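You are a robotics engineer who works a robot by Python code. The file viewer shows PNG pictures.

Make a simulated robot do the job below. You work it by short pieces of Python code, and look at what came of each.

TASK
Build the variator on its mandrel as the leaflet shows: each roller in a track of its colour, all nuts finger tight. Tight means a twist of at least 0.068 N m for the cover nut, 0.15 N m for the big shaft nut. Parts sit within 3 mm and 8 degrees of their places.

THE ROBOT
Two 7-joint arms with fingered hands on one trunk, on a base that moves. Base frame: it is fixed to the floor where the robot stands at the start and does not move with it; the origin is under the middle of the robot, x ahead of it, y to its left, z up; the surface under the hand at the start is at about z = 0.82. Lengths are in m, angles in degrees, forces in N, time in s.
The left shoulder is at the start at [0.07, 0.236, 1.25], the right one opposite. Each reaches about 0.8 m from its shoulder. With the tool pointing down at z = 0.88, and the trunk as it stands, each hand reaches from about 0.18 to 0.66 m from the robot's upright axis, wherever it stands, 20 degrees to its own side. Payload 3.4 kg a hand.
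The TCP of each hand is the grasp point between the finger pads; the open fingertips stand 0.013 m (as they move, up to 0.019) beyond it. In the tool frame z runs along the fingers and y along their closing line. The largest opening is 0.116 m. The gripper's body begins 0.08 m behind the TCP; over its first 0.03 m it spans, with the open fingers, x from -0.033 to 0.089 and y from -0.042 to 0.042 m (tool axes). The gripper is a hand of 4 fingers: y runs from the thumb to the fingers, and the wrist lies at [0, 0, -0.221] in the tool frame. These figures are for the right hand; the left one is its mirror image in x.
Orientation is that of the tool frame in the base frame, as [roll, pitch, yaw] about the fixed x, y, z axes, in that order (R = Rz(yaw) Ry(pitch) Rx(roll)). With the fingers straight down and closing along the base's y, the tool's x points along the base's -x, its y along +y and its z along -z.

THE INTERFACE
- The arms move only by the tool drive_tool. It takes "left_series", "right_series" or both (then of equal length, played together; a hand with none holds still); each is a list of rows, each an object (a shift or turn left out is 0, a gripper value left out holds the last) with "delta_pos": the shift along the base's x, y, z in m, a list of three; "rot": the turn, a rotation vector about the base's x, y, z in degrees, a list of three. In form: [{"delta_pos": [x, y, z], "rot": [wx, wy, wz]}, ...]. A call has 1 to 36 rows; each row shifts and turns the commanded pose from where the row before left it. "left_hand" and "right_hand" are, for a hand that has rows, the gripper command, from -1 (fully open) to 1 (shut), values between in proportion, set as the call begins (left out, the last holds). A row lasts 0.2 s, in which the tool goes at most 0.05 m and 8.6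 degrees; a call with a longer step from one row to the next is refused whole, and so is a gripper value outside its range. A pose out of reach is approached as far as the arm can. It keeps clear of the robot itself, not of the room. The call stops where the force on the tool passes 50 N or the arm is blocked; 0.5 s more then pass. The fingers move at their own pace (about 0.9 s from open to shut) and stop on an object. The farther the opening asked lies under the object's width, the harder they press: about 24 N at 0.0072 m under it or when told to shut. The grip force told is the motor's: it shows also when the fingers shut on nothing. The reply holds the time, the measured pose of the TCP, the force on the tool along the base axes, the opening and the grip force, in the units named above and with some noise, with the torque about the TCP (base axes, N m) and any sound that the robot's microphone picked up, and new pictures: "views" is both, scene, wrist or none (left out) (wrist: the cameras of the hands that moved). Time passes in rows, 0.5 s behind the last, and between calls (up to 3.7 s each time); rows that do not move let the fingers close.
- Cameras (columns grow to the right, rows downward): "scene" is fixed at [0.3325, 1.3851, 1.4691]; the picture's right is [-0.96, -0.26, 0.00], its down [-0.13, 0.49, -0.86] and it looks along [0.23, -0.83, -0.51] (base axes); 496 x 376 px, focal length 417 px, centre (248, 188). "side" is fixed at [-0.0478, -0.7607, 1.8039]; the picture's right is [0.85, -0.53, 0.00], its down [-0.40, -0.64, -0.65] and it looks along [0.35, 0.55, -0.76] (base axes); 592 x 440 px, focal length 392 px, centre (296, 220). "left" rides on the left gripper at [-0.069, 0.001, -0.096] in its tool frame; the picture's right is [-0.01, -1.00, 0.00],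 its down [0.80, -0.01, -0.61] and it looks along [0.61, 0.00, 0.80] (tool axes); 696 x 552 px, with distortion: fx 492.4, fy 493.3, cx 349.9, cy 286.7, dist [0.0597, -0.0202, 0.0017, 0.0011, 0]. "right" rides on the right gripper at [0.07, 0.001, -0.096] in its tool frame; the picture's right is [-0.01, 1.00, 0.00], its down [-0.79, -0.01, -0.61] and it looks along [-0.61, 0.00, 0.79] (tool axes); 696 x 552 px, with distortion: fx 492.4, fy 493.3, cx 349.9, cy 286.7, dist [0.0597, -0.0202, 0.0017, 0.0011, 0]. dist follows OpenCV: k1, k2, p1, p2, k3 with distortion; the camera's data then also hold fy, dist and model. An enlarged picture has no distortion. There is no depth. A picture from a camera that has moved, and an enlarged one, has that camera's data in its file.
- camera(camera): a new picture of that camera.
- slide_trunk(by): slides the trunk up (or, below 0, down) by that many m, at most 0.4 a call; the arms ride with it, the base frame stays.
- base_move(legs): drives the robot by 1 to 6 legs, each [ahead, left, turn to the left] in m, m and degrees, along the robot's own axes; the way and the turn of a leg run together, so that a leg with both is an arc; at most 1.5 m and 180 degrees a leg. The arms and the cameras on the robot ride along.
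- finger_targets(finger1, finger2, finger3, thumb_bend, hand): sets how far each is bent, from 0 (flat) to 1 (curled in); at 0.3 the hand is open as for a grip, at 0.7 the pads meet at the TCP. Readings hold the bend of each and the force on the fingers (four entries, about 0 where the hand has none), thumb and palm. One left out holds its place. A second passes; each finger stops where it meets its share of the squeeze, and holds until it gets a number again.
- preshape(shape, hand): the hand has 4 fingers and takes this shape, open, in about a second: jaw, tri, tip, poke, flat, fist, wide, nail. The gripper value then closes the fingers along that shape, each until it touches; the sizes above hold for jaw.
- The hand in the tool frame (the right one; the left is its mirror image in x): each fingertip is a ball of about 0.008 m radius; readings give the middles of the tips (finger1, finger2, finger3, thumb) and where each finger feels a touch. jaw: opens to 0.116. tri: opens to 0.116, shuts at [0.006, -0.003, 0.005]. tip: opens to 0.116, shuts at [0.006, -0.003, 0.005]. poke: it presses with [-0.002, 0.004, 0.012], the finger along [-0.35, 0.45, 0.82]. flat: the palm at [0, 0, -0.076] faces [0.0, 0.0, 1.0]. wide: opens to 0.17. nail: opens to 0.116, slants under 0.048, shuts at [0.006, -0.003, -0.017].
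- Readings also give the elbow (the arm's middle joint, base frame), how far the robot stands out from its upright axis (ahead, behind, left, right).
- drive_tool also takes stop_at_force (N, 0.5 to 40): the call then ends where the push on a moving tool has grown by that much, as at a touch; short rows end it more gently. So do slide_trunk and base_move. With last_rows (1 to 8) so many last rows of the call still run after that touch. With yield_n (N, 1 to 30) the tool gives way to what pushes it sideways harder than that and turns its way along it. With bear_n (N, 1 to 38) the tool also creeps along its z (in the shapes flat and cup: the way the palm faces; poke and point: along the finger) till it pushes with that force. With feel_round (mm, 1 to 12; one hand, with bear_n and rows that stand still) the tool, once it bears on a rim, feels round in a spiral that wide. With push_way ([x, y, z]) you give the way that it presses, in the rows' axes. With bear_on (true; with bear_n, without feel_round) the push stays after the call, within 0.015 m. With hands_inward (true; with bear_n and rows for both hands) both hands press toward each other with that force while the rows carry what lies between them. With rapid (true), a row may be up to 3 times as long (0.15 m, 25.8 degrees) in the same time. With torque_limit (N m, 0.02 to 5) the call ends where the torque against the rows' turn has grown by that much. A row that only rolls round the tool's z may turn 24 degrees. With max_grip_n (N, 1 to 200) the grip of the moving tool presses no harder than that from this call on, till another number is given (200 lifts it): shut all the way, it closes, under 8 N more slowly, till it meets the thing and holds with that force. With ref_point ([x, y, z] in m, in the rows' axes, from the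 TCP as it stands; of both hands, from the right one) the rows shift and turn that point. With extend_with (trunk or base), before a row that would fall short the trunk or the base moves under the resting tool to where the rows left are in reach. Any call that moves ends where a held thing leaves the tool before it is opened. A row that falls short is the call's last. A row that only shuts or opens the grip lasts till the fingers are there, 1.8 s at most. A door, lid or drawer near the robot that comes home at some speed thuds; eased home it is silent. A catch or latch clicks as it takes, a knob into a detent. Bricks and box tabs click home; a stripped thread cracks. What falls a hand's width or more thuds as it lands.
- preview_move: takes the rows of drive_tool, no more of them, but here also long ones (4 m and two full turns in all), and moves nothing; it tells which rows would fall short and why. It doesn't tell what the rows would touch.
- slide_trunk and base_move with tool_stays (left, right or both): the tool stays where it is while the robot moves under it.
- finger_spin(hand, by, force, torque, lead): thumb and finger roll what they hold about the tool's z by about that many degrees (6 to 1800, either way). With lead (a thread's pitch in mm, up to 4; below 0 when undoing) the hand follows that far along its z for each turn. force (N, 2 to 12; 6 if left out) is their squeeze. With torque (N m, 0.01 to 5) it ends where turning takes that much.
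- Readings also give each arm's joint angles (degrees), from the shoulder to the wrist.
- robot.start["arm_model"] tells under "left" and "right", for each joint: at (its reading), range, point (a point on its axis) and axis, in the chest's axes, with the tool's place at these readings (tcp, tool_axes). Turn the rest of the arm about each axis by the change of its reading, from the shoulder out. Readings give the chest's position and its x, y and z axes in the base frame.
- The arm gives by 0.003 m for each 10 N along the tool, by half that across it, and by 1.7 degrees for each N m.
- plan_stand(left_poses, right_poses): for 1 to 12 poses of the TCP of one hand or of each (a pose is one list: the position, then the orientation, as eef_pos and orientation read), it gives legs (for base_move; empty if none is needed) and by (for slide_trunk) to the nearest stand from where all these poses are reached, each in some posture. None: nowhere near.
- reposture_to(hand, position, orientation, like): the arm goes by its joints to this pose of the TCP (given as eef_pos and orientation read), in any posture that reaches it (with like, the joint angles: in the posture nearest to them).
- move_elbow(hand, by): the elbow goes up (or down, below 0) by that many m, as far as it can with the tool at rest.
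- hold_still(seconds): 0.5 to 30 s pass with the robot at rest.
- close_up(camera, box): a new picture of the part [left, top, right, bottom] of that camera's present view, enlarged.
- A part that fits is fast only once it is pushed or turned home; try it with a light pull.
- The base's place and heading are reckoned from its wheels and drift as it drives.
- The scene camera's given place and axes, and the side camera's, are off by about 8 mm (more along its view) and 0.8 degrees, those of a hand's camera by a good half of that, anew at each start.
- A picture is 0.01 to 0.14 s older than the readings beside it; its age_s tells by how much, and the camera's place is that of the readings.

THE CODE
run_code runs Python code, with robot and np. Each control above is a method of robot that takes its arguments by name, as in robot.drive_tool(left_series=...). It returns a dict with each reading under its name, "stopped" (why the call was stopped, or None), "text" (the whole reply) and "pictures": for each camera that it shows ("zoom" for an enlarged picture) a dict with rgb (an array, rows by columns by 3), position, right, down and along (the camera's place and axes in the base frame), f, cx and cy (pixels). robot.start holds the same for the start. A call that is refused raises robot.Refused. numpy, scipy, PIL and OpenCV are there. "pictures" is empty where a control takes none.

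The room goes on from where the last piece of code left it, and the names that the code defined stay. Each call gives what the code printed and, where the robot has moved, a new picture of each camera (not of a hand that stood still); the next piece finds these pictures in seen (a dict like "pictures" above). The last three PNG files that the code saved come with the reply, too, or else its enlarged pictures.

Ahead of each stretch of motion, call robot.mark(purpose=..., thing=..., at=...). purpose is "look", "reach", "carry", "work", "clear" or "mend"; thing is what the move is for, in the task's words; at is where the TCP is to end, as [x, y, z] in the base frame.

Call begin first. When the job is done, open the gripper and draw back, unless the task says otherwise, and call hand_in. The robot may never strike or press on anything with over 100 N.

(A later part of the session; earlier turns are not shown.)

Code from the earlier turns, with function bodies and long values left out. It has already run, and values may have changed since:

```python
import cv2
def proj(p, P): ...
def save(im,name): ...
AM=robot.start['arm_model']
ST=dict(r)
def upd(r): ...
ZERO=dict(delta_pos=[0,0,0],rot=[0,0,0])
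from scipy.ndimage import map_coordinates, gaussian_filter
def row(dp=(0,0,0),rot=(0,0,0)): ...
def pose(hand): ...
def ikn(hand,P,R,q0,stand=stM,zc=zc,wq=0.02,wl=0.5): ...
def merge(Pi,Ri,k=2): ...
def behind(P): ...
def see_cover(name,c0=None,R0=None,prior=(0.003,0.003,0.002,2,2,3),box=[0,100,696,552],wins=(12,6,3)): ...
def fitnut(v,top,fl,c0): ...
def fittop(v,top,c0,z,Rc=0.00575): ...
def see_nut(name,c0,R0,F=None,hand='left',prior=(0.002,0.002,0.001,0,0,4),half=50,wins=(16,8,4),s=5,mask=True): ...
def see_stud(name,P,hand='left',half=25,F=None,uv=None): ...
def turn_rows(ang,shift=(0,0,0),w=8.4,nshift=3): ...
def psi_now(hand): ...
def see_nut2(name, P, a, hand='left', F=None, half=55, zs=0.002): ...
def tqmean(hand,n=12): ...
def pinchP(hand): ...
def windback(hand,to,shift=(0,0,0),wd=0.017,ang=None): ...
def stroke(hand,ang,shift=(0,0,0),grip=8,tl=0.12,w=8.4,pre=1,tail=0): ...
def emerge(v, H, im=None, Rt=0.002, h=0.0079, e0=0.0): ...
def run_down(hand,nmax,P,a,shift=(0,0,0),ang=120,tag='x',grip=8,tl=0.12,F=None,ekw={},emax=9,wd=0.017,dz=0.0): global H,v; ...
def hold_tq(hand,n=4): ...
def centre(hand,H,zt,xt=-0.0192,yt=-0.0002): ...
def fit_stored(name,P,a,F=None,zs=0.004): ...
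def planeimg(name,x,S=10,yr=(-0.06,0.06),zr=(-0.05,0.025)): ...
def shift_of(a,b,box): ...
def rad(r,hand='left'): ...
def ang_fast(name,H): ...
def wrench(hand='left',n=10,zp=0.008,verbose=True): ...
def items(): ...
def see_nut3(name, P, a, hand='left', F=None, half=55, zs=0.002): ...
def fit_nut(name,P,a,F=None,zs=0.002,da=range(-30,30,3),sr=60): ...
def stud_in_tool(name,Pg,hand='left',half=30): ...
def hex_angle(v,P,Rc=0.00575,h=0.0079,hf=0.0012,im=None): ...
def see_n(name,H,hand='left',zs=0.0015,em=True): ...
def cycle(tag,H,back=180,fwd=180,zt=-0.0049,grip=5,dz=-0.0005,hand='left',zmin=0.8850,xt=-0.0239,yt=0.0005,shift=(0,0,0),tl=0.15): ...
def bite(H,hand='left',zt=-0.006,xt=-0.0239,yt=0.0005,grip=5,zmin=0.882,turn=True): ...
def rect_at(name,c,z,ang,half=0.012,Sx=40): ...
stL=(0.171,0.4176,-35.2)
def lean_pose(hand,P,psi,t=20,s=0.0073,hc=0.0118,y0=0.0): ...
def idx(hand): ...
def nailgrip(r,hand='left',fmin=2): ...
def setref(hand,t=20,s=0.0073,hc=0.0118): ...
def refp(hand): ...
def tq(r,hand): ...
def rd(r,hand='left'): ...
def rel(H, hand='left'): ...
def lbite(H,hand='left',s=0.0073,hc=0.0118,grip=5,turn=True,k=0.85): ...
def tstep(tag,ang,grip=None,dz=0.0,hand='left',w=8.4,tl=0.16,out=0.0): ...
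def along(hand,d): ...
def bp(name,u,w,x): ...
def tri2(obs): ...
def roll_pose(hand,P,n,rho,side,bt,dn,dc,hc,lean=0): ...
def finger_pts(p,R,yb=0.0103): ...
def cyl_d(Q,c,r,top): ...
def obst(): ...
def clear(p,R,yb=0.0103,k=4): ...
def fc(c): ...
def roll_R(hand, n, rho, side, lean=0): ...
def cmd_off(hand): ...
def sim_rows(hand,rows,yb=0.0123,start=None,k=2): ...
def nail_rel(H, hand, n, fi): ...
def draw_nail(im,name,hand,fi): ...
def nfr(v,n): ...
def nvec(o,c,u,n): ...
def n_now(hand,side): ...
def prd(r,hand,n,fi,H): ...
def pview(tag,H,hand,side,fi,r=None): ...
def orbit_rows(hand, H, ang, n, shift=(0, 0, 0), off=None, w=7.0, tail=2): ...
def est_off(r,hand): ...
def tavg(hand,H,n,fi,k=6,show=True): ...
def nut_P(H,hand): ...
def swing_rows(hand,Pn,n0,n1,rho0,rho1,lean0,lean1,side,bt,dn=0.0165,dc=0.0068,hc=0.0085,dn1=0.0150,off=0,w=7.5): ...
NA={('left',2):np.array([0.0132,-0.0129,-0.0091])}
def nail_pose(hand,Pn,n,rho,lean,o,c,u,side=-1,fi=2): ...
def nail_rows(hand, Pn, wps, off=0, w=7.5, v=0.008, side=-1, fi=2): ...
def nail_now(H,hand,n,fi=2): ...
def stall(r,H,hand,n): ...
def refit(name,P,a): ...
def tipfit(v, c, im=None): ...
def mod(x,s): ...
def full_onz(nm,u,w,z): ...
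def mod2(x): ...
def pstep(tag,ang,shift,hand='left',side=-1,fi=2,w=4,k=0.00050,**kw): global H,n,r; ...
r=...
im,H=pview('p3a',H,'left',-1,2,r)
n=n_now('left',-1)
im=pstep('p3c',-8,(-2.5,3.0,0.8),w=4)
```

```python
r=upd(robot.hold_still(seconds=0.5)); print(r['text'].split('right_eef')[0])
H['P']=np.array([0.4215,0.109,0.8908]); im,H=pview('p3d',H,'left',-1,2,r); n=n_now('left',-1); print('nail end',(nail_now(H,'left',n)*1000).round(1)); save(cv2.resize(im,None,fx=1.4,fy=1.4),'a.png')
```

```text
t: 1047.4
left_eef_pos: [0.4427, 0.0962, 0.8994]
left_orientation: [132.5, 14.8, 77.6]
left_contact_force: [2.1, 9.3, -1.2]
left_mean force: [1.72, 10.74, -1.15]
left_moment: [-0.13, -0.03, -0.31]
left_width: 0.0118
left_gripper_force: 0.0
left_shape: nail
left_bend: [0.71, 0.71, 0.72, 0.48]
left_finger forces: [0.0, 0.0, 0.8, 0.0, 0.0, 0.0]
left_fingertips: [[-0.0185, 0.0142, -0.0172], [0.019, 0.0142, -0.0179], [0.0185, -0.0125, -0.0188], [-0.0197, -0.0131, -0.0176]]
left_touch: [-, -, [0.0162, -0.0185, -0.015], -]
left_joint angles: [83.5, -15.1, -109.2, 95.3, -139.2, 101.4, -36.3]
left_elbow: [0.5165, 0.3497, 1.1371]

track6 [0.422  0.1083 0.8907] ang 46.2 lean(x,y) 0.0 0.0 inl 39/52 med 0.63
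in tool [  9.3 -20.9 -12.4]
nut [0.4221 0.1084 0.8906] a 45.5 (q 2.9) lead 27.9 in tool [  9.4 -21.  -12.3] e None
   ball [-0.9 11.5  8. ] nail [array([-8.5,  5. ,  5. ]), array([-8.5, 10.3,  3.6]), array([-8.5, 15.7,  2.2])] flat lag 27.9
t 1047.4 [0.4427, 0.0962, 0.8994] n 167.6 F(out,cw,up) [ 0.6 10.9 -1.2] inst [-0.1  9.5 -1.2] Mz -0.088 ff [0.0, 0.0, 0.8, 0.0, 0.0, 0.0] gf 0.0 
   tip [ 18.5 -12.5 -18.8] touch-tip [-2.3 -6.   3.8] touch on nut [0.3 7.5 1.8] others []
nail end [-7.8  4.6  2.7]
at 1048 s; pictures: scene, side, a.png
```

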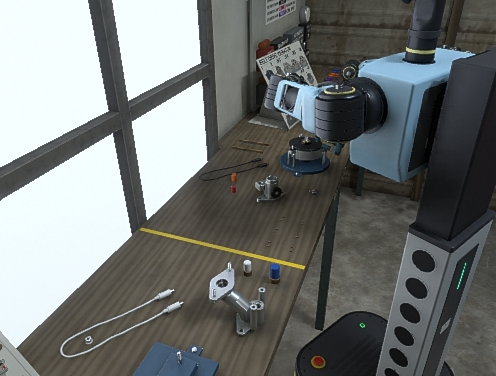

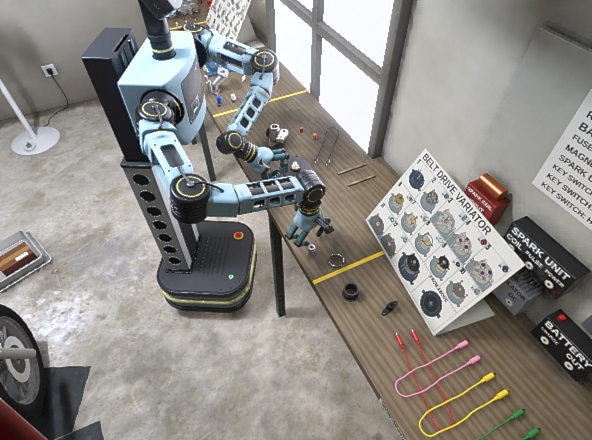

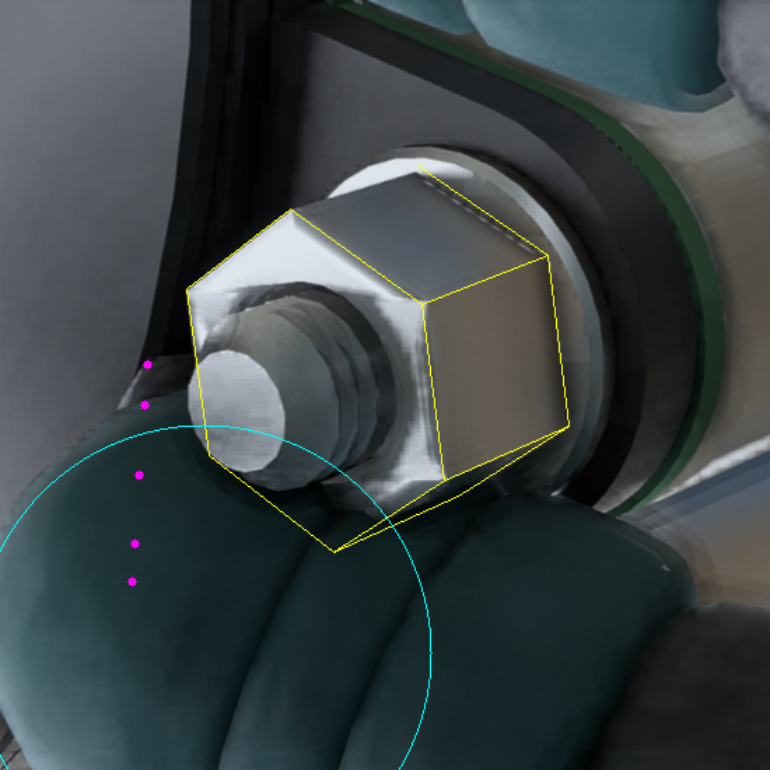

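```python
off=cmd_off('left'); print('cmd off',(nfr(off,n)*1000).round(1))
Pn=np.array([0.4218,0.1087,0.8907]); print((nfr(pose('left')[0]+pose('left')[1].apply(NA['left',2])-Pn,n)*1000).round(1))
rows,pe=nail_rows('left',Pn,[(n,47,-15,-0.007,0.0065,0.005),(n,47,-15,-0.002,0.009,0.007),(n-1,47,-13,0.006,0.008,0.007),(n-2,47,-11,0.0105,0.002,0.006),(165,48,-8,0.0085,-0.0065,0.004)],off=off)
print(robot.preview_move(left_series=rows)['text'][:100])
robot.mark(purpose='mend',thing='small flange nut 2',at=[float(x) for x in pe])
r=upd(robot.drive_tool(left_series=rows+[ZERO,ZERO])); print(pe.round(4)); H['P']=Pn.copy()
im,H=pview('p3e',H,'left',-1,2,r); n=n_now('left',-1); print('nail end',(nail_now(H,'left',n)*1000).round(1),ST['left_joint angles']); save(cv2.resize(im,None,fx=1.4,fy=1.4),'a.png')
```

```text
cmd off [ 0.8 -5.5 -0.4]
[-8.3  4.8  2.4]
every row is in reach
left fingertips at the last pose, as now bent (base frame): [[0.416, 0.074, 0.
[0.4235 0.0885 0.9   ]
track6 [0.4205 0.1083 0.8908] ang 54.6 lean(x,y) 0.0 0.0 inl 60/71 med 0.44
in tool [ 19.3 -10.5  -0.9]
nut [0.4205 0.1083 0.8909] a 55.5 (q 2.1) lead -19.7 in tool [ 19.3 -10.5  -1. ] e None
   ball [14.1  1.1  7.8] nail [array([ 6.5, -5. ,  4.2]), array([6.5, 0.5, 3.4]), array([6.6, 5.9, 2.6])] flat lag -19.7
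t 1054.7 [0.4226, 0.0887, 0.9005] n 165.2 F(out,cw,up) [-0.5 -0.5  0.3] inst [ 0.1 -0.   0. ] Mz -0.032 ff [0.0, 0.0, 0.1, 0.0, 0.0, 0.0] gf 0.0 
   tip [ 19.3 -14.2 -16.7] touch-tip None touch on nut None others None
nail end [ 7.6 -5.5  4.5] [83.8, -20.0, -108.2, 90.5, -135.3, 103.4, -42.8]
at 1055 s; pictures: scene, left, side, a.png
```

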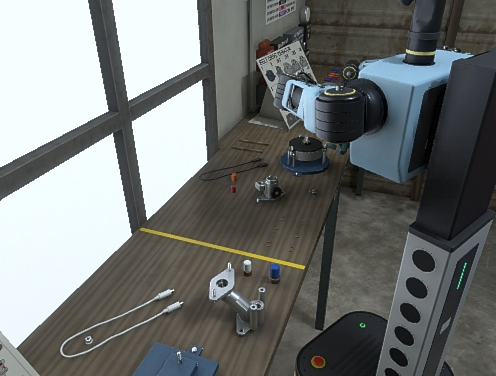

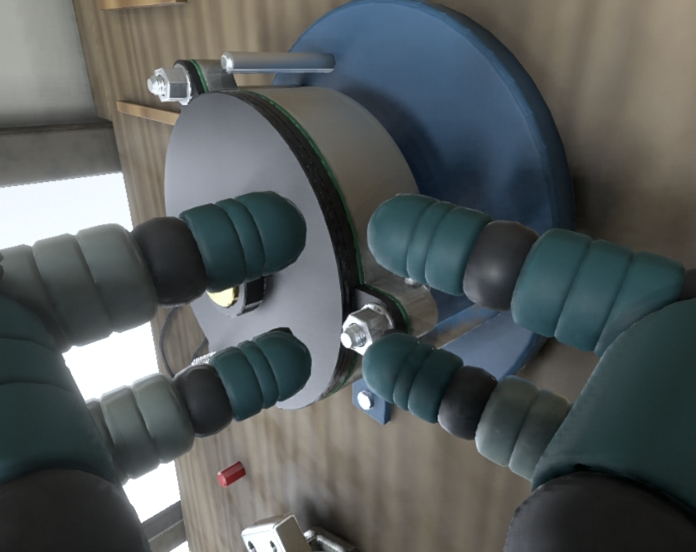

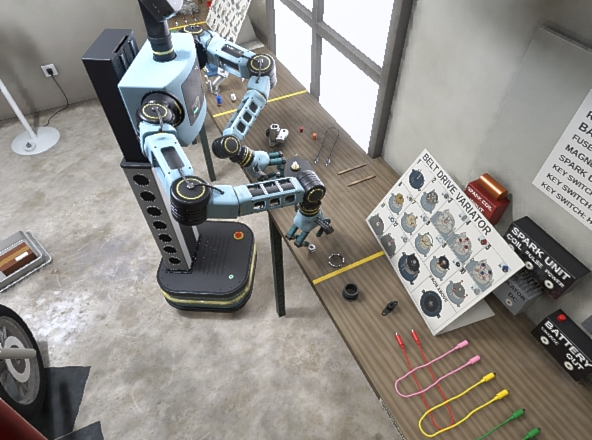

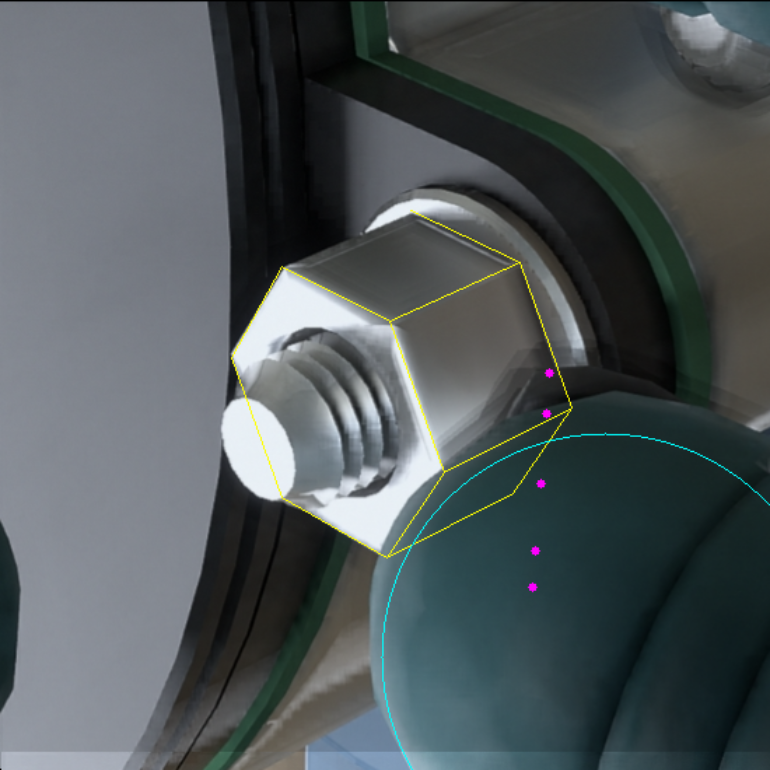

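```python
def tipfit2(v,c):
    g=gaussian_filter(v['rgb'].astype(np.float32).mean(2),0.8); an=np.radians(np.arange(0,360,5)); U=np.stack([np.cos(an),np.sin(an),0*an],1); sd=np.cross([0,0,1],v['along']); sd/=np.linalg.norm(sd)
    def sc(e,dx,Rt=0.002):
        cc=c+[0,0,0.0079+e]+dx*sd; P1=proj(v,cc+U*(Rt-0.00005)); P2=proj(v,cc+U*(Rt+0.00005)); return np.abs(map_coordinates(g,[P1[:,1],P1[:,0]],order=1)-map_coordinates(g,[P2[:,1],P2[:,0]],order=1)).mean()
    b=max((sc(e,dx),e,dx) for e in np.arange(0.0032,0.005,0.00002) for dx in np.arange(-0.0002,0.00021,0.00004)); return b
for nm,a in (('p2b',57),('p2c',57),('p2d',54),('p2f',45.5),('p2g',27.5),('p2i',13),('p2j',13),('p2k',6),('p2m',0),('p2n',0),('p2q',47.5),('p2r',32),('p2t',1),('p2u',2),('p2v',2),('p2x',51),('p2y',31.5),('p2z',32),('p3a',32),('p3b',24),('p3d',45.5),('p3e',55.5)):
    v,c,a1,q=refit(nm,[0.4214,0.1088,0.8908],a); b=tipfit2(v,c); print(nm,'a %.1f'%a1,'e %.2f'%(b[1]*1000),'dx %.2f'%(b[2]*1000),'score %.0f'%b[0],c.round(4))
```

```text
p2b a 57.0 e 3.78 dx -0.04 score 14 [0.4219 0.109  0.891 ]
p2c a 57.0 e 3.78 dx -0.04 score 12 [0.4221 0.109  0.8914]
p2d a 54.0 e 3.76 dx 0.04 score 29 [0.4215 0.1084 0.8911]
p2f a 45.5 e 3.80 dx -0.04 score 46 [0.4217 0.1081 0.8912]
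p2g a 27.5 e 3.86 dx -0.04 score 43 [0.4221 0.1091 0.8911]
p2i a 13.0 e 3.86 dx -0.00 score 52 [0.4212 0.1087 0.8905]
p2j a 14.0 e 3.90 dx -0.00 score 65 [0.4218 0.1092 0.891 ]
p2k a 6.5 e 3.88 dx -0.00 score 54 [0.4213 0.1082 0.89  ]
p2m a 0.0 e 3.88 dx -0.00 score 62 [0.4217 0.1085 0.8899]
p2n a 0.0 e 3.90 dx -0.00 score 52 [0.4211 0.1088 0.8907]
p2q a 47.5 e 3.94 dx -0.04 score 58 [0.4217 0.109  0.8906]
p2r a 32.0 e 3.94 dx -0.04 score 61 [0.4216 0.1082 0.8911]
p2t a 1.0 e 3.88 dx -0.00 score 82 [0.4209 0.1087 0.891 ]
p2u a 2.5 e 3.94 dx -0.00 score 54 [0.4207 0.1086 0.8912]
p2v a 2.5 e 3.94 dx -0.00 score 57 [0.4211 0.1092 0.8904]
p2x a 51.0 e 3.96 dx -0.00 score 54 [0.421  0.1086 0.8908]
p2y a 31.5 e 3.94 dx -0.00 score 65 [0.4213 0.1091 0.8915]
p2z a 32.0 e 3.90 dx -0.00 score 79 [0.4218 0.1093 0.8907]
p3a a 32.0 e 4.00 dx -0.00 score 66 [0.4226 0.1082 0.891 ]
p3b a 24.0 e 3.92 dx -0.00 score 78 [0.4219 0.1102 0.8904]
p3d a 45.5 e 3.78 dx -0.08 score 64 [0.422  0.1083 0.8907]
p3e a 55.5 e 3.86 dx -0.00 score 67 [0.4205 0.1083 0.8908]
at 1055 s; pictures: none, as the robot has not moved
```

```python
Pn=nut_P(H,'left')
rows,pe=nail_rows('left',Pn,[(n-6,48,-7,0.008,-0.006,0.004),(146,48,-5,0.007,-0.007,0.0035)],off=0)
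robot.mark(purpose='reach',thing='small flange nut 2',at=[float(x) for x in pe])
r=upd(robot.drive_tool(left_series=rows+[ZERO])); print(pe.round(4))
im,H=pview('p3f',H,'left',-1,2,r); n=n_now('left',-1); print('nail end',(nail_now(H,'left',n)*1000).round(1),ST['left_joint angles']); save(cv2.resize(im,None,fx=1.4,fy=1.4),'a.png')
```

```text
[0.4163 0.0875 0.8991]
track6 [0.4211 0.1085 0.8905] ang 54.2 lean(x,y) 0.0 0.0 inl 52/59 med 0.49
in tool [ 20.6 -10.8  -1.8]
nut [0.421  0.1085 0.8905] a 54.5 (q 1.9) lead -1.6 in tool [ 20.6 -10.8  -1.8] e None
   ball [13.3 -0.6  7.5] nail [array([ 5.7, -6.5,  3.6]), array([ 5.7, -1. ,  3.1]), array([5.7, 4.5, 2.6])] flat lag -1.6
t 1055.7 [0.416, 0.0864, 0.8985] n 146.1 F(out,cw,up) [1.1 0.4 0.5] inst [1.1 0.4 0.5] Mz -0.018 ff [0.0, 0.0, 0.0, 0.0, 0.1, 0.0] gf 0.0 
   tip [ 19.3 -14.2 -16.7] touch-tip None touch on nut None others None
nail end [ 6.8 -7.1  4. ] [89.0, -14.2, -111.4, 102.2, -139.0, 93.1, -51.9]
at 1056 s; pictures: scene, left, side, a.png
```

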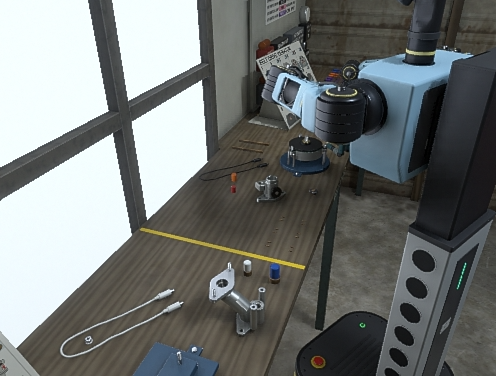

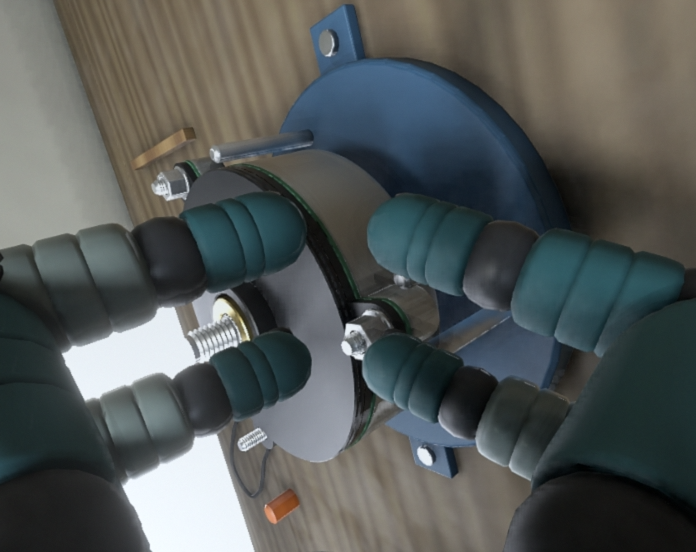

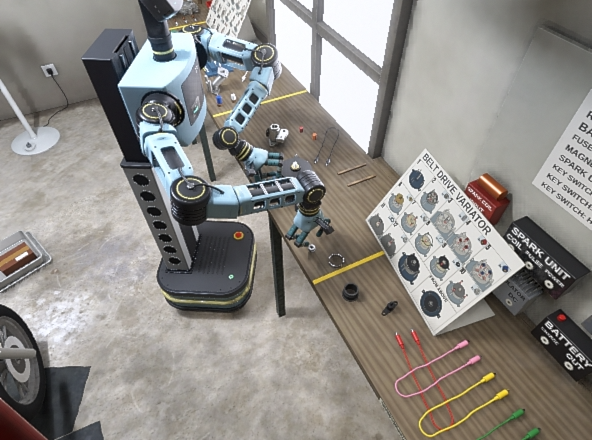

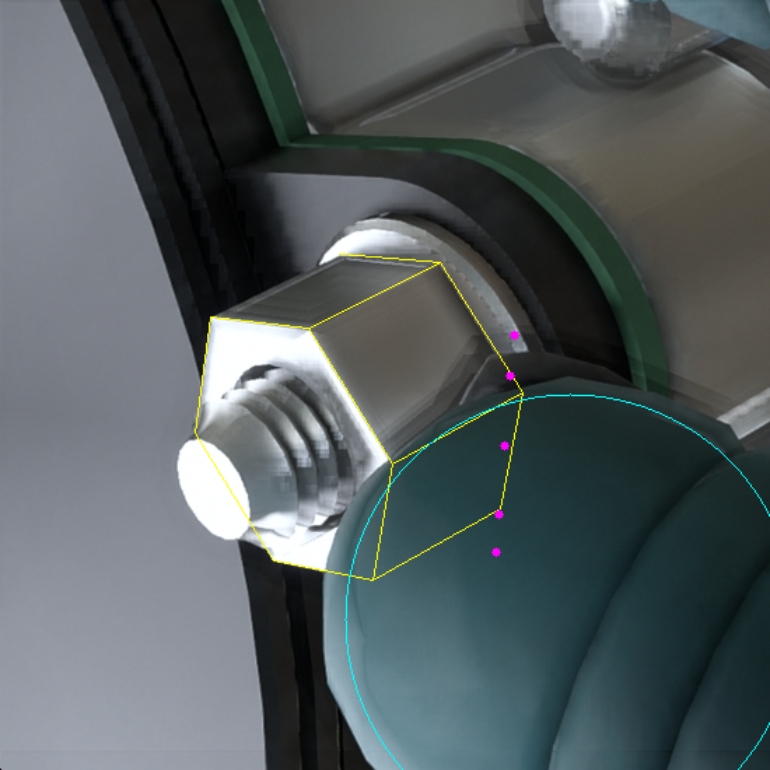

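```python
robot.mark(purpose='work',thing='small flange nut 2',at=[0.412,0.092,0.897])
r=upd(robot.drive_tool(left_series=[row(nvec(-0.001,0,-0.0016,n)),row(nvec(-0.0045,0,-0.0008,n)),row(nvec(-0.0045,0.0005,-0.0008,n)),ZERO,ZERO]))
im,H=pview('p3g',H,'left',-1,2,r); n=n_now('left',-1); print('nail end',(nail_now(H,'left',n)*1000).round(1)); save(cv2.resize(im,None,fx=1.4,fy=1.4),'a.png')
```

```text
track6 [0.4214 0.1083 0.8911] ang 56.3 lean(x,y) 0.0 0.0 inl 51/54 med 0.49
in tool [ 21.2 -11.8  -4.8]
nut [0.4214 0.1084 0.8911] a 56.5 (q 1.9) lead 0.1 in tool [ 21.2 -11.8  -4.8] e None
   ball [12.9 -1.6  7.7] nail [array([ 5.3, -7.5,  3.8]), array([ 5.3, -2. ,  3.3]), array([5.3, 3.4, 2.8])] flat lag 0.1
t 1057.0 [0.4188, 0.0844, 0.8984] n 146.4 F(out,cw,up) [13.7  0.1  2.4] inst [15.3 -0.9  2.8] Mz -0.005 ff [0.0, 0.0, 15.6, 0.0, 0.0, 0.0] gf 0.1 
   tip [ 18.9 -14.9 -19.4] touch-tip [1.9 2.1 7.9] touch on nut [ 5.6 -0.1  3.8] others []
nail end [ 3.9 -7.8  2.8]
at 1057 s; pictures: scene, side, a.png
```

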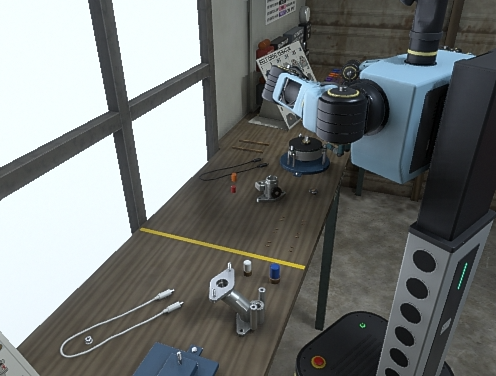

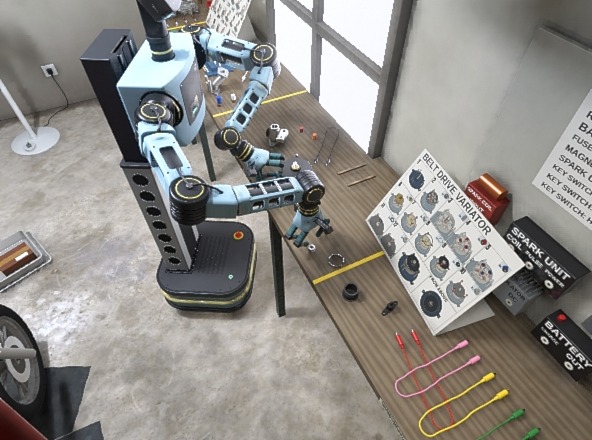

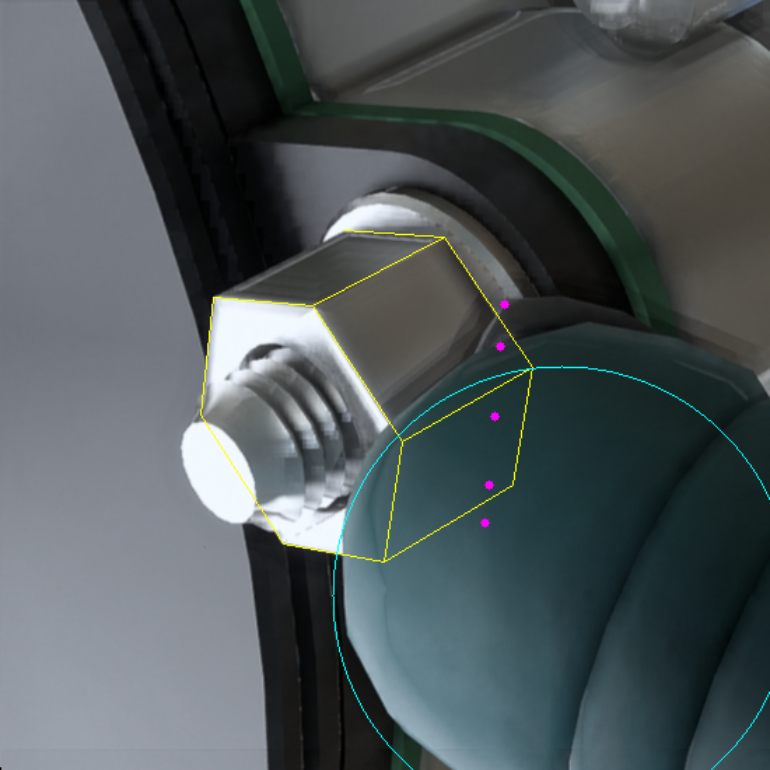

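```python
im=pstep('p3h',20,(-2.5,3.5,0),w=5); save(cv2.resize(im,None,fx=1.4,fy=1.4),'a.png')
```

```text
track6 [0.4217 0.1089 0.8907] ang 37.5 lean(x,y) 0.0 0.0 inl 49/60 med 0.43
in tool [ 20.1 -11.3  -2.9]
nut [0.4218 0.109  0.8906] a 37.0 (q 2.3) lead 0.4 in tool [ 20.1 -11.3  -2.9] e None
   ball [13.6 -0.1  7.1] nail [array([ 6. , -6. ,  3.1]), array([ 6. , -0.5,  2.6]), array([6.1, 5. , 2.1])] flat lag 0.4
t 1058.6 [0.4111, 0.0889, 0.8989] n 126.6 F(out,cw,up) [20.7 -5.7  4. ] inst [20.9 -3.7  4.4] Mz 0.037 ff [0.0, 0.0, 21.4, 0.1, 0.1, 0.0] gf 0.3 
   tip [ 19.4 -15.3 -17.7] touch-tip [2.6 2.5 9.9] touch on nut [4.6 2.1 2. ] others []
   nail end [ 5.6 -6.6  3.6] [92.6, -5.1, -114.8, 112.1, -146.4, 77.7, -61.7] w 0.0119
   force 21.5 N heading 142.0, flat 127.0, twist if at the corner 0.088
at 1059 s; pictures: scene, left, side, a.png
```

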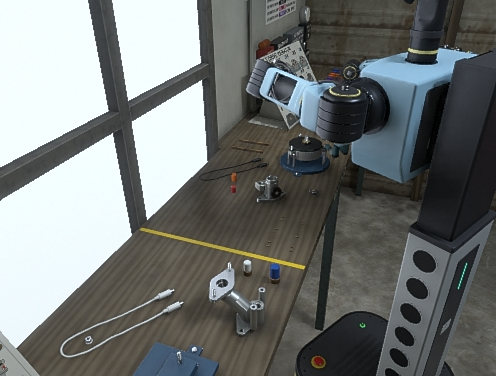

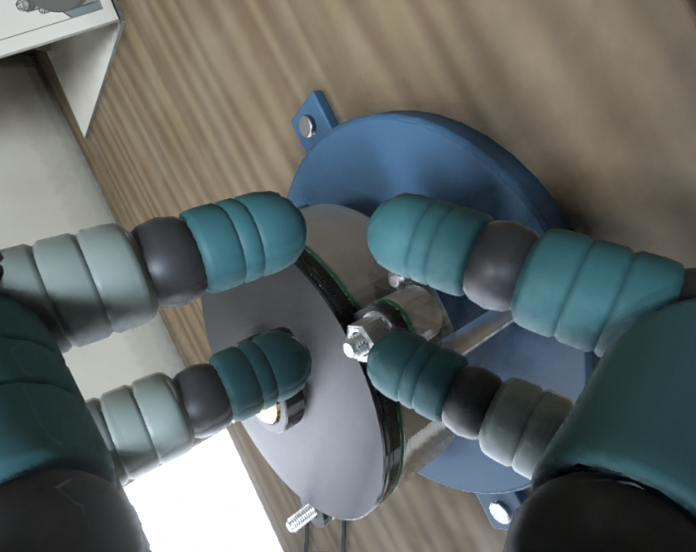

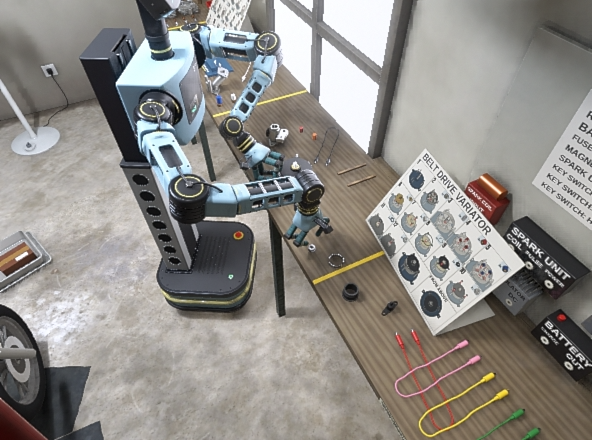

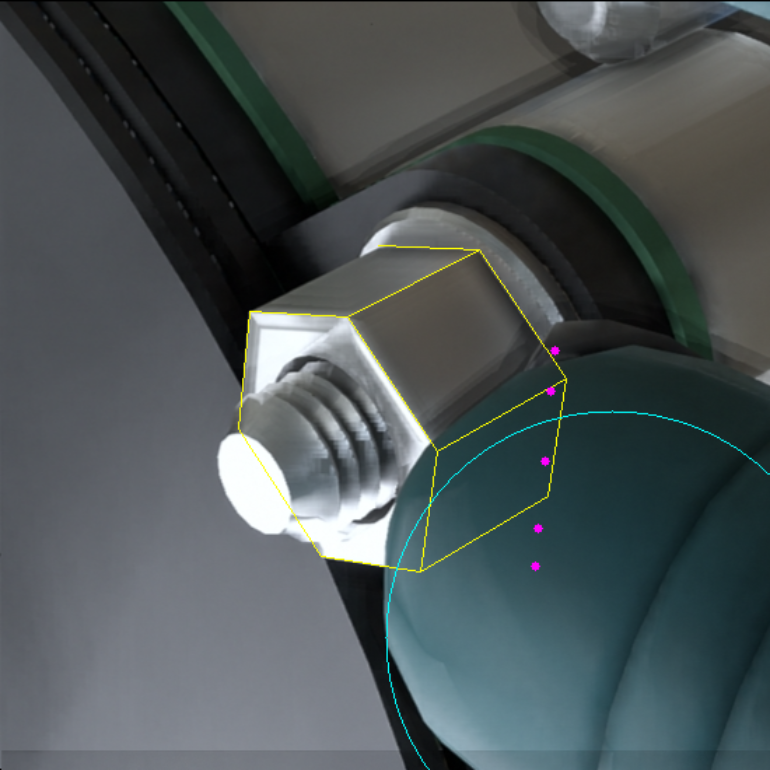

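```python
im=pstep('p3i',16,(0,-0.5,0),w=4); save(cv2.resize(im,None,fx=1.4,fy=1.4),'a.png')
```

```text
track6 [0.4219 0.1089 0.8912] ang 21.6 lean(x,y) 0.0 0.0 inl 45/54 med 0.58
in tool [ 20.1 -11.2  -3.2]
nut [0.4216 0.109  0.8914] a 23.5 (q 2.2) lead 2.6 in tool [ 19.9 -11.2  -3.5] e None
   ball [13.3  0.1  6.6] nail [array([ 5.7, -5.8,  2.6]), array([ 5.7, -0.3,  2.1]), array([5.7, 5.2, 1.7])] flat lag 2.6
t 1060.1 [0.4066, 0.0926, 0.8985] n 110.9 F(out,cw,up) [23.6 -4.2  2.2] inst [22.3 -4.2  2.7] Mz 0.088 ff [0.0, 0.0, 23.8, 0.0, 0.0, 0.0] gf 0.1 
   tip [ 19.4 -15.3 -17.7] touch-tip [3.7 1.9 9.8] touch on nut [4.8 3.3 1.1] others []
   nail end [ 5.3 -6.4  3.1] [96.4, 1.8, -118.1, 117.5, -151.6, 62.7, -69.5] w 0.0119
   force 23.9 N heading 121.1, flat 113.5, twist if at the corner 0.084
at 1060 s; pictures: scene, left, side, a.png
```

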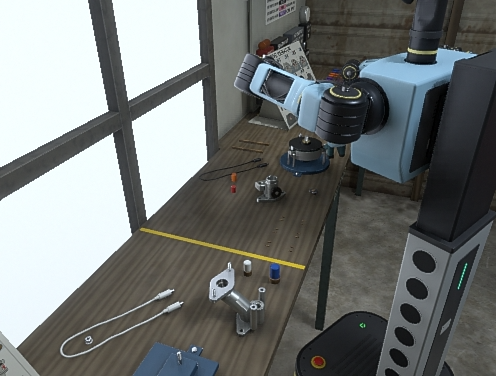

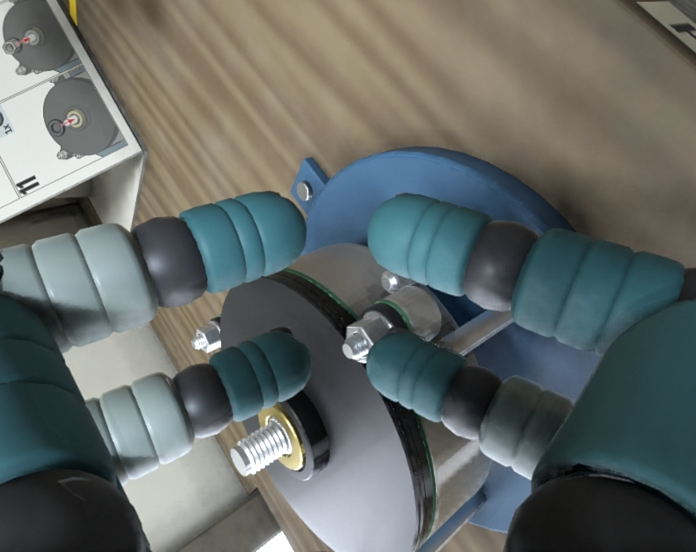

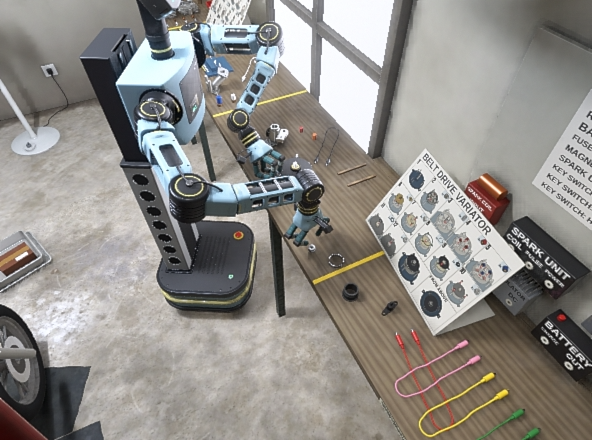

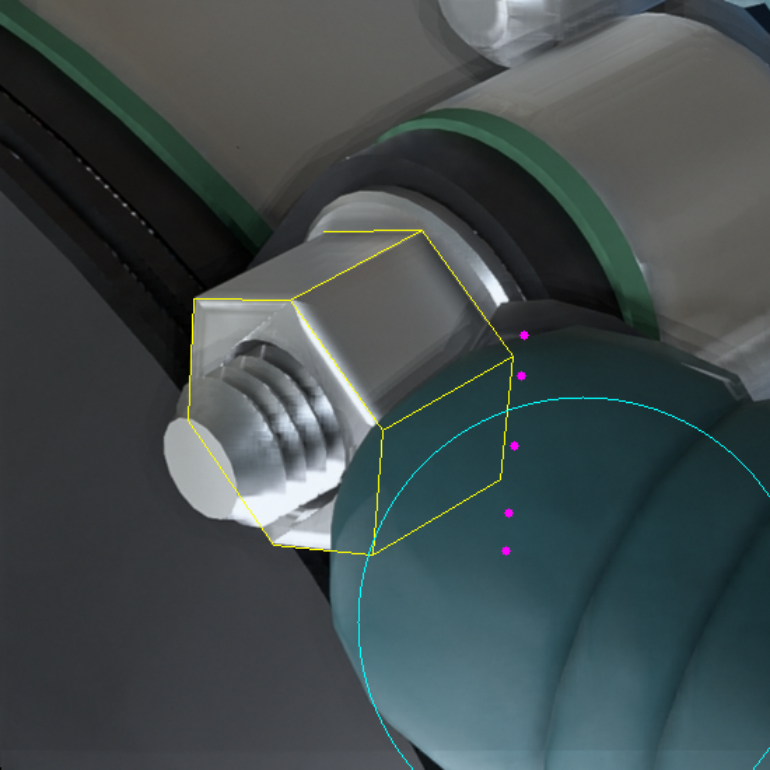

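```python
r=tavg('left',H,n,2,6); im,H=pview('p3j',H,'left',-1,2,r); stall(r,H,'left',n)
```

```text
Mz 0.087 +- 0.013 F [23.9 -3.4  1. ] ff [23.9, 24.0, 24.2, 24.2, 24.2, 24.1] touch [4.7 2.3 2.1] torque by touch 0.072
track6 [0.421  0.1091 0.8912] ang 20.5 lean(x,y) 0.0 0.0 inl 43/56 med 0.69
in tool [ 19.9 -10.6  -3.9]
nut [0.4211 0.109  0.8911] a 22.0 (q 2.2) lead 1.1 in tool [ 20.  -10.6  -3.7] e None
   ball [12.8 -0.6  6.2] nail [array([ 5.2, -6.5,  2.2]), array([ 5.2, -1. ,  1.7]), array([5.2, 4.5, 1.3])] flat lag 1.1
t 1063.3 [0.4055, 0.0922, 0.8982] n 110.9 F(out,cw,up) [24.2 -3.4  0.3] inst [23.4 -3.5  1. ] Mz 0.090 ff [0.0, 0.0, 24.1, 0.1, 0.0, 0.1] gf 0.0 
   tip [ 18.9 -14.7 -17.3] touch-tip [2.6 2.  8.7] touch on nut [5.  1.6 1.6] others []
   force 24.4 N heading 119.0, flat 112.0, twist if at the corner 0.085
at 1063 s; pictures: scene, side, 3603_zoom.png, 3604_zoom.png
```

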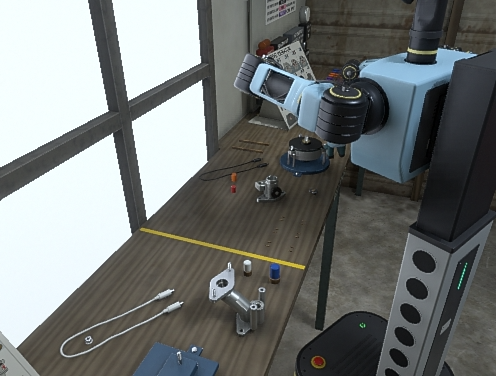

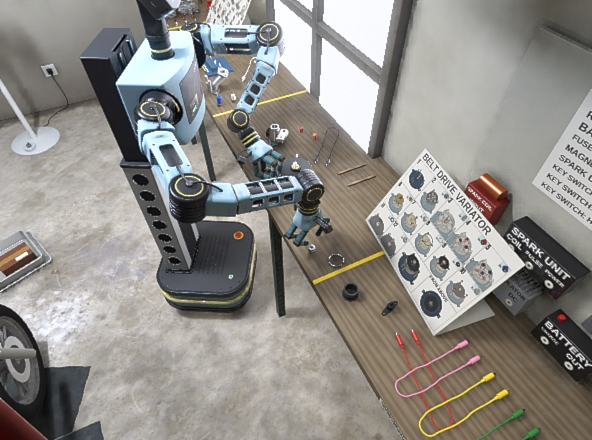

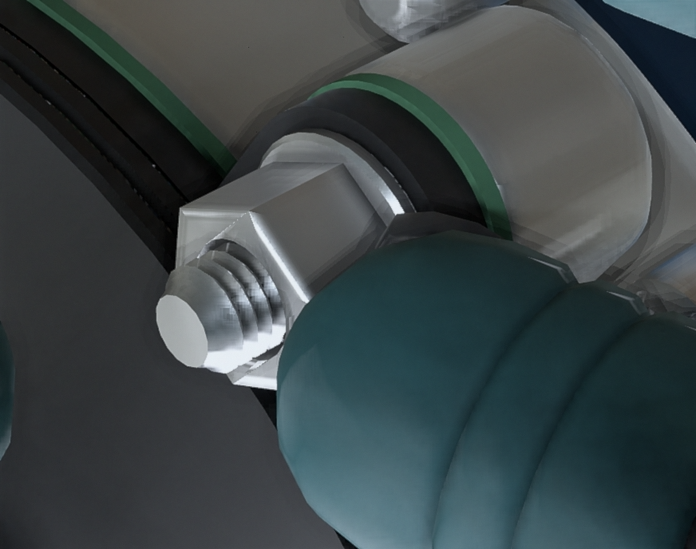

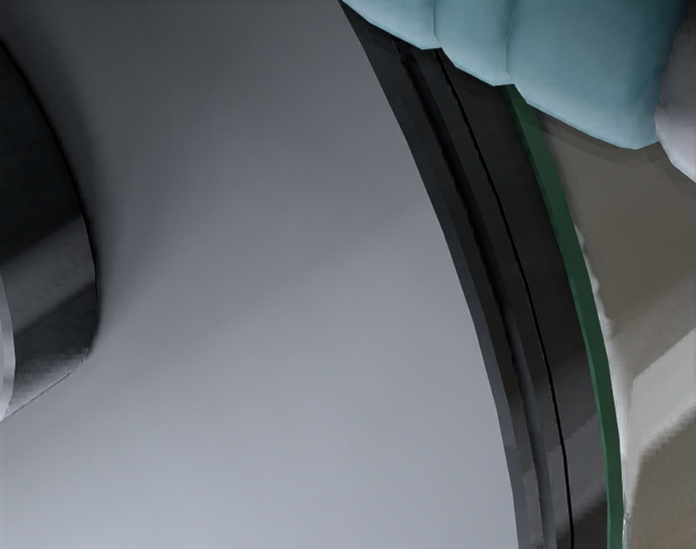

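```python
im=pstep('p3k',6,(-1.5,2.0,-0.3),w=3); save(cv2.resize(im,None,fx=1.4,fy=1.4),'a.png')
```

```text
track6 [0.4206 0.1085 0.8916] ang 15.6 lean(x,y) 0.0 0.0 inl 35/51 med 0.60
in tool [20.  -9.9 -3.8]
nut [0.4206 0.1085 0.8916] a 17.0 (q 2.2) lead 2.0 in tool [20.  -9.9 -3.8] e None
   ball [12.8 -0.5  6.5] nail [array([ 5.3, -6.4,  2.5]), array([ 5.3, -0.9,  2. ]), array([5.3, 4.6, 1.4])] flat lag 2.0
t 1064.2 [0.4038, 0.0931, 0.8988] n 105.0 F(out,cw,up) [25.7 -7.6  0.7] inst [26.2 -5.9  1.1] Mz 0.113 ff [0.0, 0.0, 26.9, 0.0, 0.0, 0.0] gf 0.1 
   tip [ 18.9 -13.9 -17.6] touch-tip [3.1 3.4 8.6] touch on nut [4.2 2.3 2.9] others []
   nail end [ 5.9 -6.6  2. ] [97.5, 4.6, -119.5, 118.6, -153.7, 56.0, -72.6] w 0.0115
   force 26.8 N heading 121.6, flat 107.0, twist if at the corner 0.108
at 1064 s; pictures: scene, left, side, a.png
```

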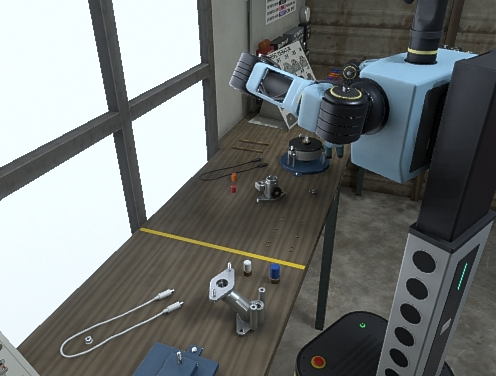

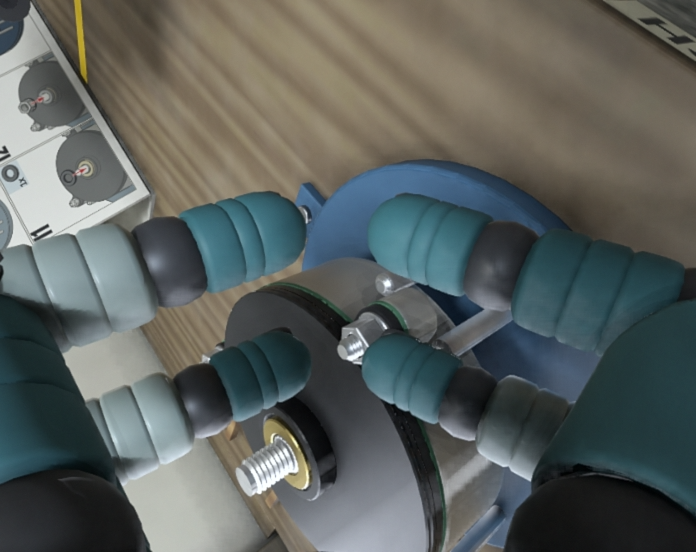

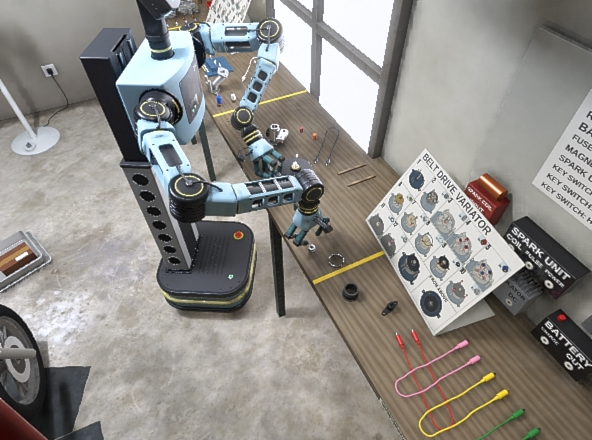

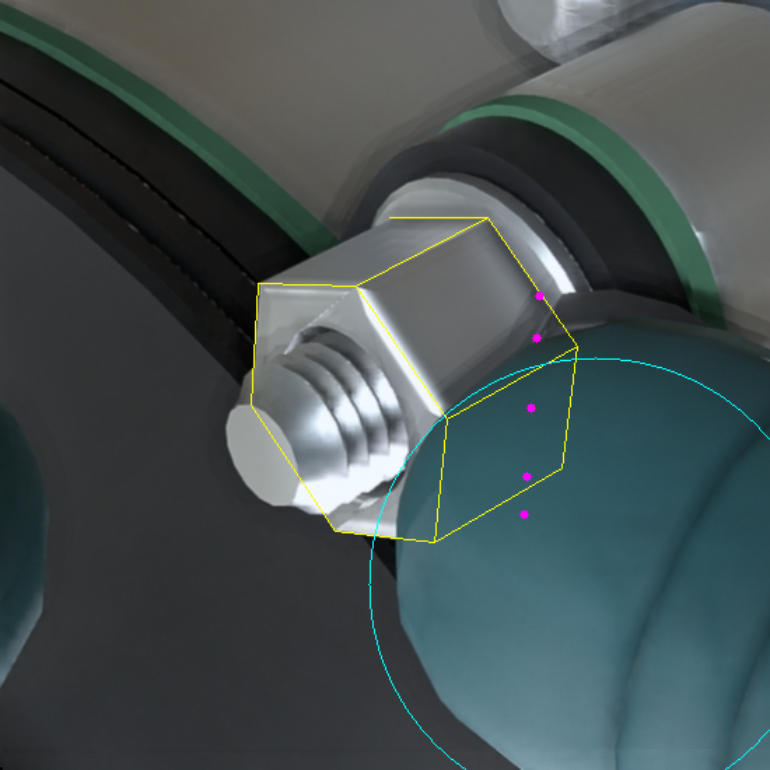

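```python
robot.mark(purpose='clear',thing='small flange nut 2',at=[0.400,0.108,0.905])
r=upd(robot.drive_tool(left_series=[row(nvec(0.007,-0.003,0.001,n)),row(nvec(0.008,-0.001,0.002,n)),row(nvec(0.008,0,0.004,n)),ZERO]))
im,H=pview('p3l',H,'left',-1,2,r); n=n_now('left',-1); print('nail end',(nail_now(H,'left',n)*1000).round(1)); save(cv2.resize(im,None,fx=1.4,fy=1.4),'a.png')
H2nut=dict(H)
PN1=np.array([0.5128,0.0458,0.8905]); NA['right',1]=np.array([-0.0132,0.0129,-0.0091]); NA['right',2]=np.array([-0.0132,-0.0129,-0.0091])
for zc_ in (1.164,1.25):
  for side,fi in ((1,1),):
    q=ST['right_joint angles']; print('zc',zc_,'side',side)
    for nn in (254,230,210,254,275,295,314):
        p,R=nail_pose('right',PN1,nn,48,-5,0.005,-0.0065,0.003,side=side,fi=fi); e,q=ikn('right',p,R,q,stand=stL,zc=zc_); print('  ',nn,p.round(3),'e %.1f'%e,q.round(0),fc(clear(p,R,0.0142,3)))
print(AM['right']['range'])
```

```text
track6 [0.4211 0.109  0.8914] ang 16.5 lean(x,y) 0.0 0.0 inl 60/73 med 0.49
in tool [20.  -8.5  6.6]
nut [0.4212 0.1089 0.8914] a 15.5 (q 2.4) lead 1.3 in tool [20.1 -8.5  6.7] e None
   ball [21.   0.8 13.9] nail [array([13.4, -5.1, 10. ]), array([13.4,  0.4,  9.5]), array([13.4,  5.8,  9. ])] flat lag 1.3
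t 1065.5 [0.4022, 0.1037, 0.9041] n 104.2 F(out,cw,up) [-0.7 -0.4  0.4] inst [-0.7 -0.4  0.4] Mz -0.006 ff [0.2, 0.0, 0.0, 0.0, 0.0, 0.0] gf 0.0 
   tip [ 19.6 -12.2 -18.2] touch-tip None touch on nut None others None
nail end [14.7 -6.2  7.9]
zc 1.164 side 1
   254 [0.534 0.05  0.898] e 0.0 [ 61.  38. -65.  75. -66.  77. -86.] -1.3 nut293 x-19 s1 k0.0 | 0.8 ear293 x-19 s1 k0.0 | 1.2 stud293 x-19 s1 k0.0
   230 [0.534 0.041 0.898] e 0.0 [ 55.  51. -65.  95. -74.  55. -60.] -2.3 nut293 x-19 s1 k0.0 | 0.1 stud293 x-19 s1 k0.0 | 0.4 ear293 x-19 s1 k0.0
   210 [0.531 0.034 0.898] e 0.0 [ 51.  58. -66. 109. -97.  41. -27.] -3.1 nut293 x-19 s1 k0.0 | -0.6 stud293 x-19 s1 k0.0 | 0.2 ear293 x-19 s1 k0.0
   254 [0.534 0.05  0.898] e 0.0 [ 57.  37. -59.  75. -71.  80. -85.] -1.3 nut293 x-19 s1 k0.0 | 0.8 ear293 x-19 s1 k0.0 | 1.2 stud293 x-19 s1 k0.0
   275 [0.531 0.058 0.898] e 0.0 [  65.   24.  -63.   54.  -70.   97. -105.] -0.3 nut293 x-19 s1 k0.0 | 1.2 ear293 x-19 s1 k0.0 | 2.2 stud293 x-19 s1 k0.0
   295 [0.526 0.063 0.898] e 0.1 [  73.    7.  -71.   26.  -73.  112. -129.] 0.5 nut293 x-19 s1 k0.0 | 1.7 ear293 x-19 s1 k0.0 | 3.0 stud293 x-19 s1 k0.0
   314 [0.519 0.067 0.898] e 13.1 [  86.   -5. -144.   16.  -14.  112. -154.] 1.1 nut293 x-19 s1 k0.0 | 2.0 ear293 x-19 s1 k0.0 | 3.6 stud293 x-19 s1 k0.0
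zc 1.25 side 1
   254 [0.534 0.05  0.898] e 0.0 [ 54.  33. -66.  63. -69.  74. -97.] -1.3 nut293 x-19 s1 k0.0 | 0.8 ear293 x-19 s1 k0.0 | 1.2 stud293 x-19 s1 k0.0
   230 [0.534 0.041 0.898] e 0.0 [ 47.  45. -66.  85. -75.  50. -71.] -2.3 nut293 x-19 s1 k0.0 | 0.1 stud293 x-19 s1 k0.0 | 0.4 ear293 x-19 s1 k0.0
   210 [0.531 0.034 0.898] e 0.0 [ 41.  52. -66.  99. -98.  35. -37.] -3.1 nut293 x-19 s1 k0.0 | -0.6 stud293 x-19 s1 k0.0 | 0.2 ear293 x-19 s1 k0.0
   254 [0.534 0.05  0.898] e 0.0 [ 50.  31. -59.  63. -75.  77. -96.] -1.3 nut293 x-19 s1 k0.0 | 0.8 ear293 x-19 s1 k0.0 | 1.2 stud293 x-19 s1 k0.0
   275 [0.531 0.058 0.898] e 0.0 [  60.   16.  -63.   37.  -76.   94. -118.] -0.3 nut293 x-19 s1 k0.0 | 1.2 ear293 x-19 s1 k0.0 | 2.2 stud293 x-19 s1 k0.0
   295 [0.526 0.063 0.898] e 13.1 [  68.    0.  -71.   11.  -80.  104. -141.] 0.5 nut293 x-19 s1 k0.0 | 1.7 ear293 x-19 s1 k0.0 | 3.0 stud293 x-19 s1 k0.0
   314 [0.519 0.067 0.898] e 28.1 [  70.   -4.  -78.   11.  -83.  109. -154.] 1.1 nut293 x-19 s1 k0.0 | 2.0 ear293 x-19 s1 k0.0 | 3.6 stud293 x-19 s1 k0.0
[[-66.0, 170.0], [-23.0, 147.0], [-147.0, 147.0], [2.0, 144.0], [-164.0, 164.0], [-115.0, 115.0], [-172.0, 172.0]]
at 1066 s; pictures: scene, right, left, side, a.png
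```

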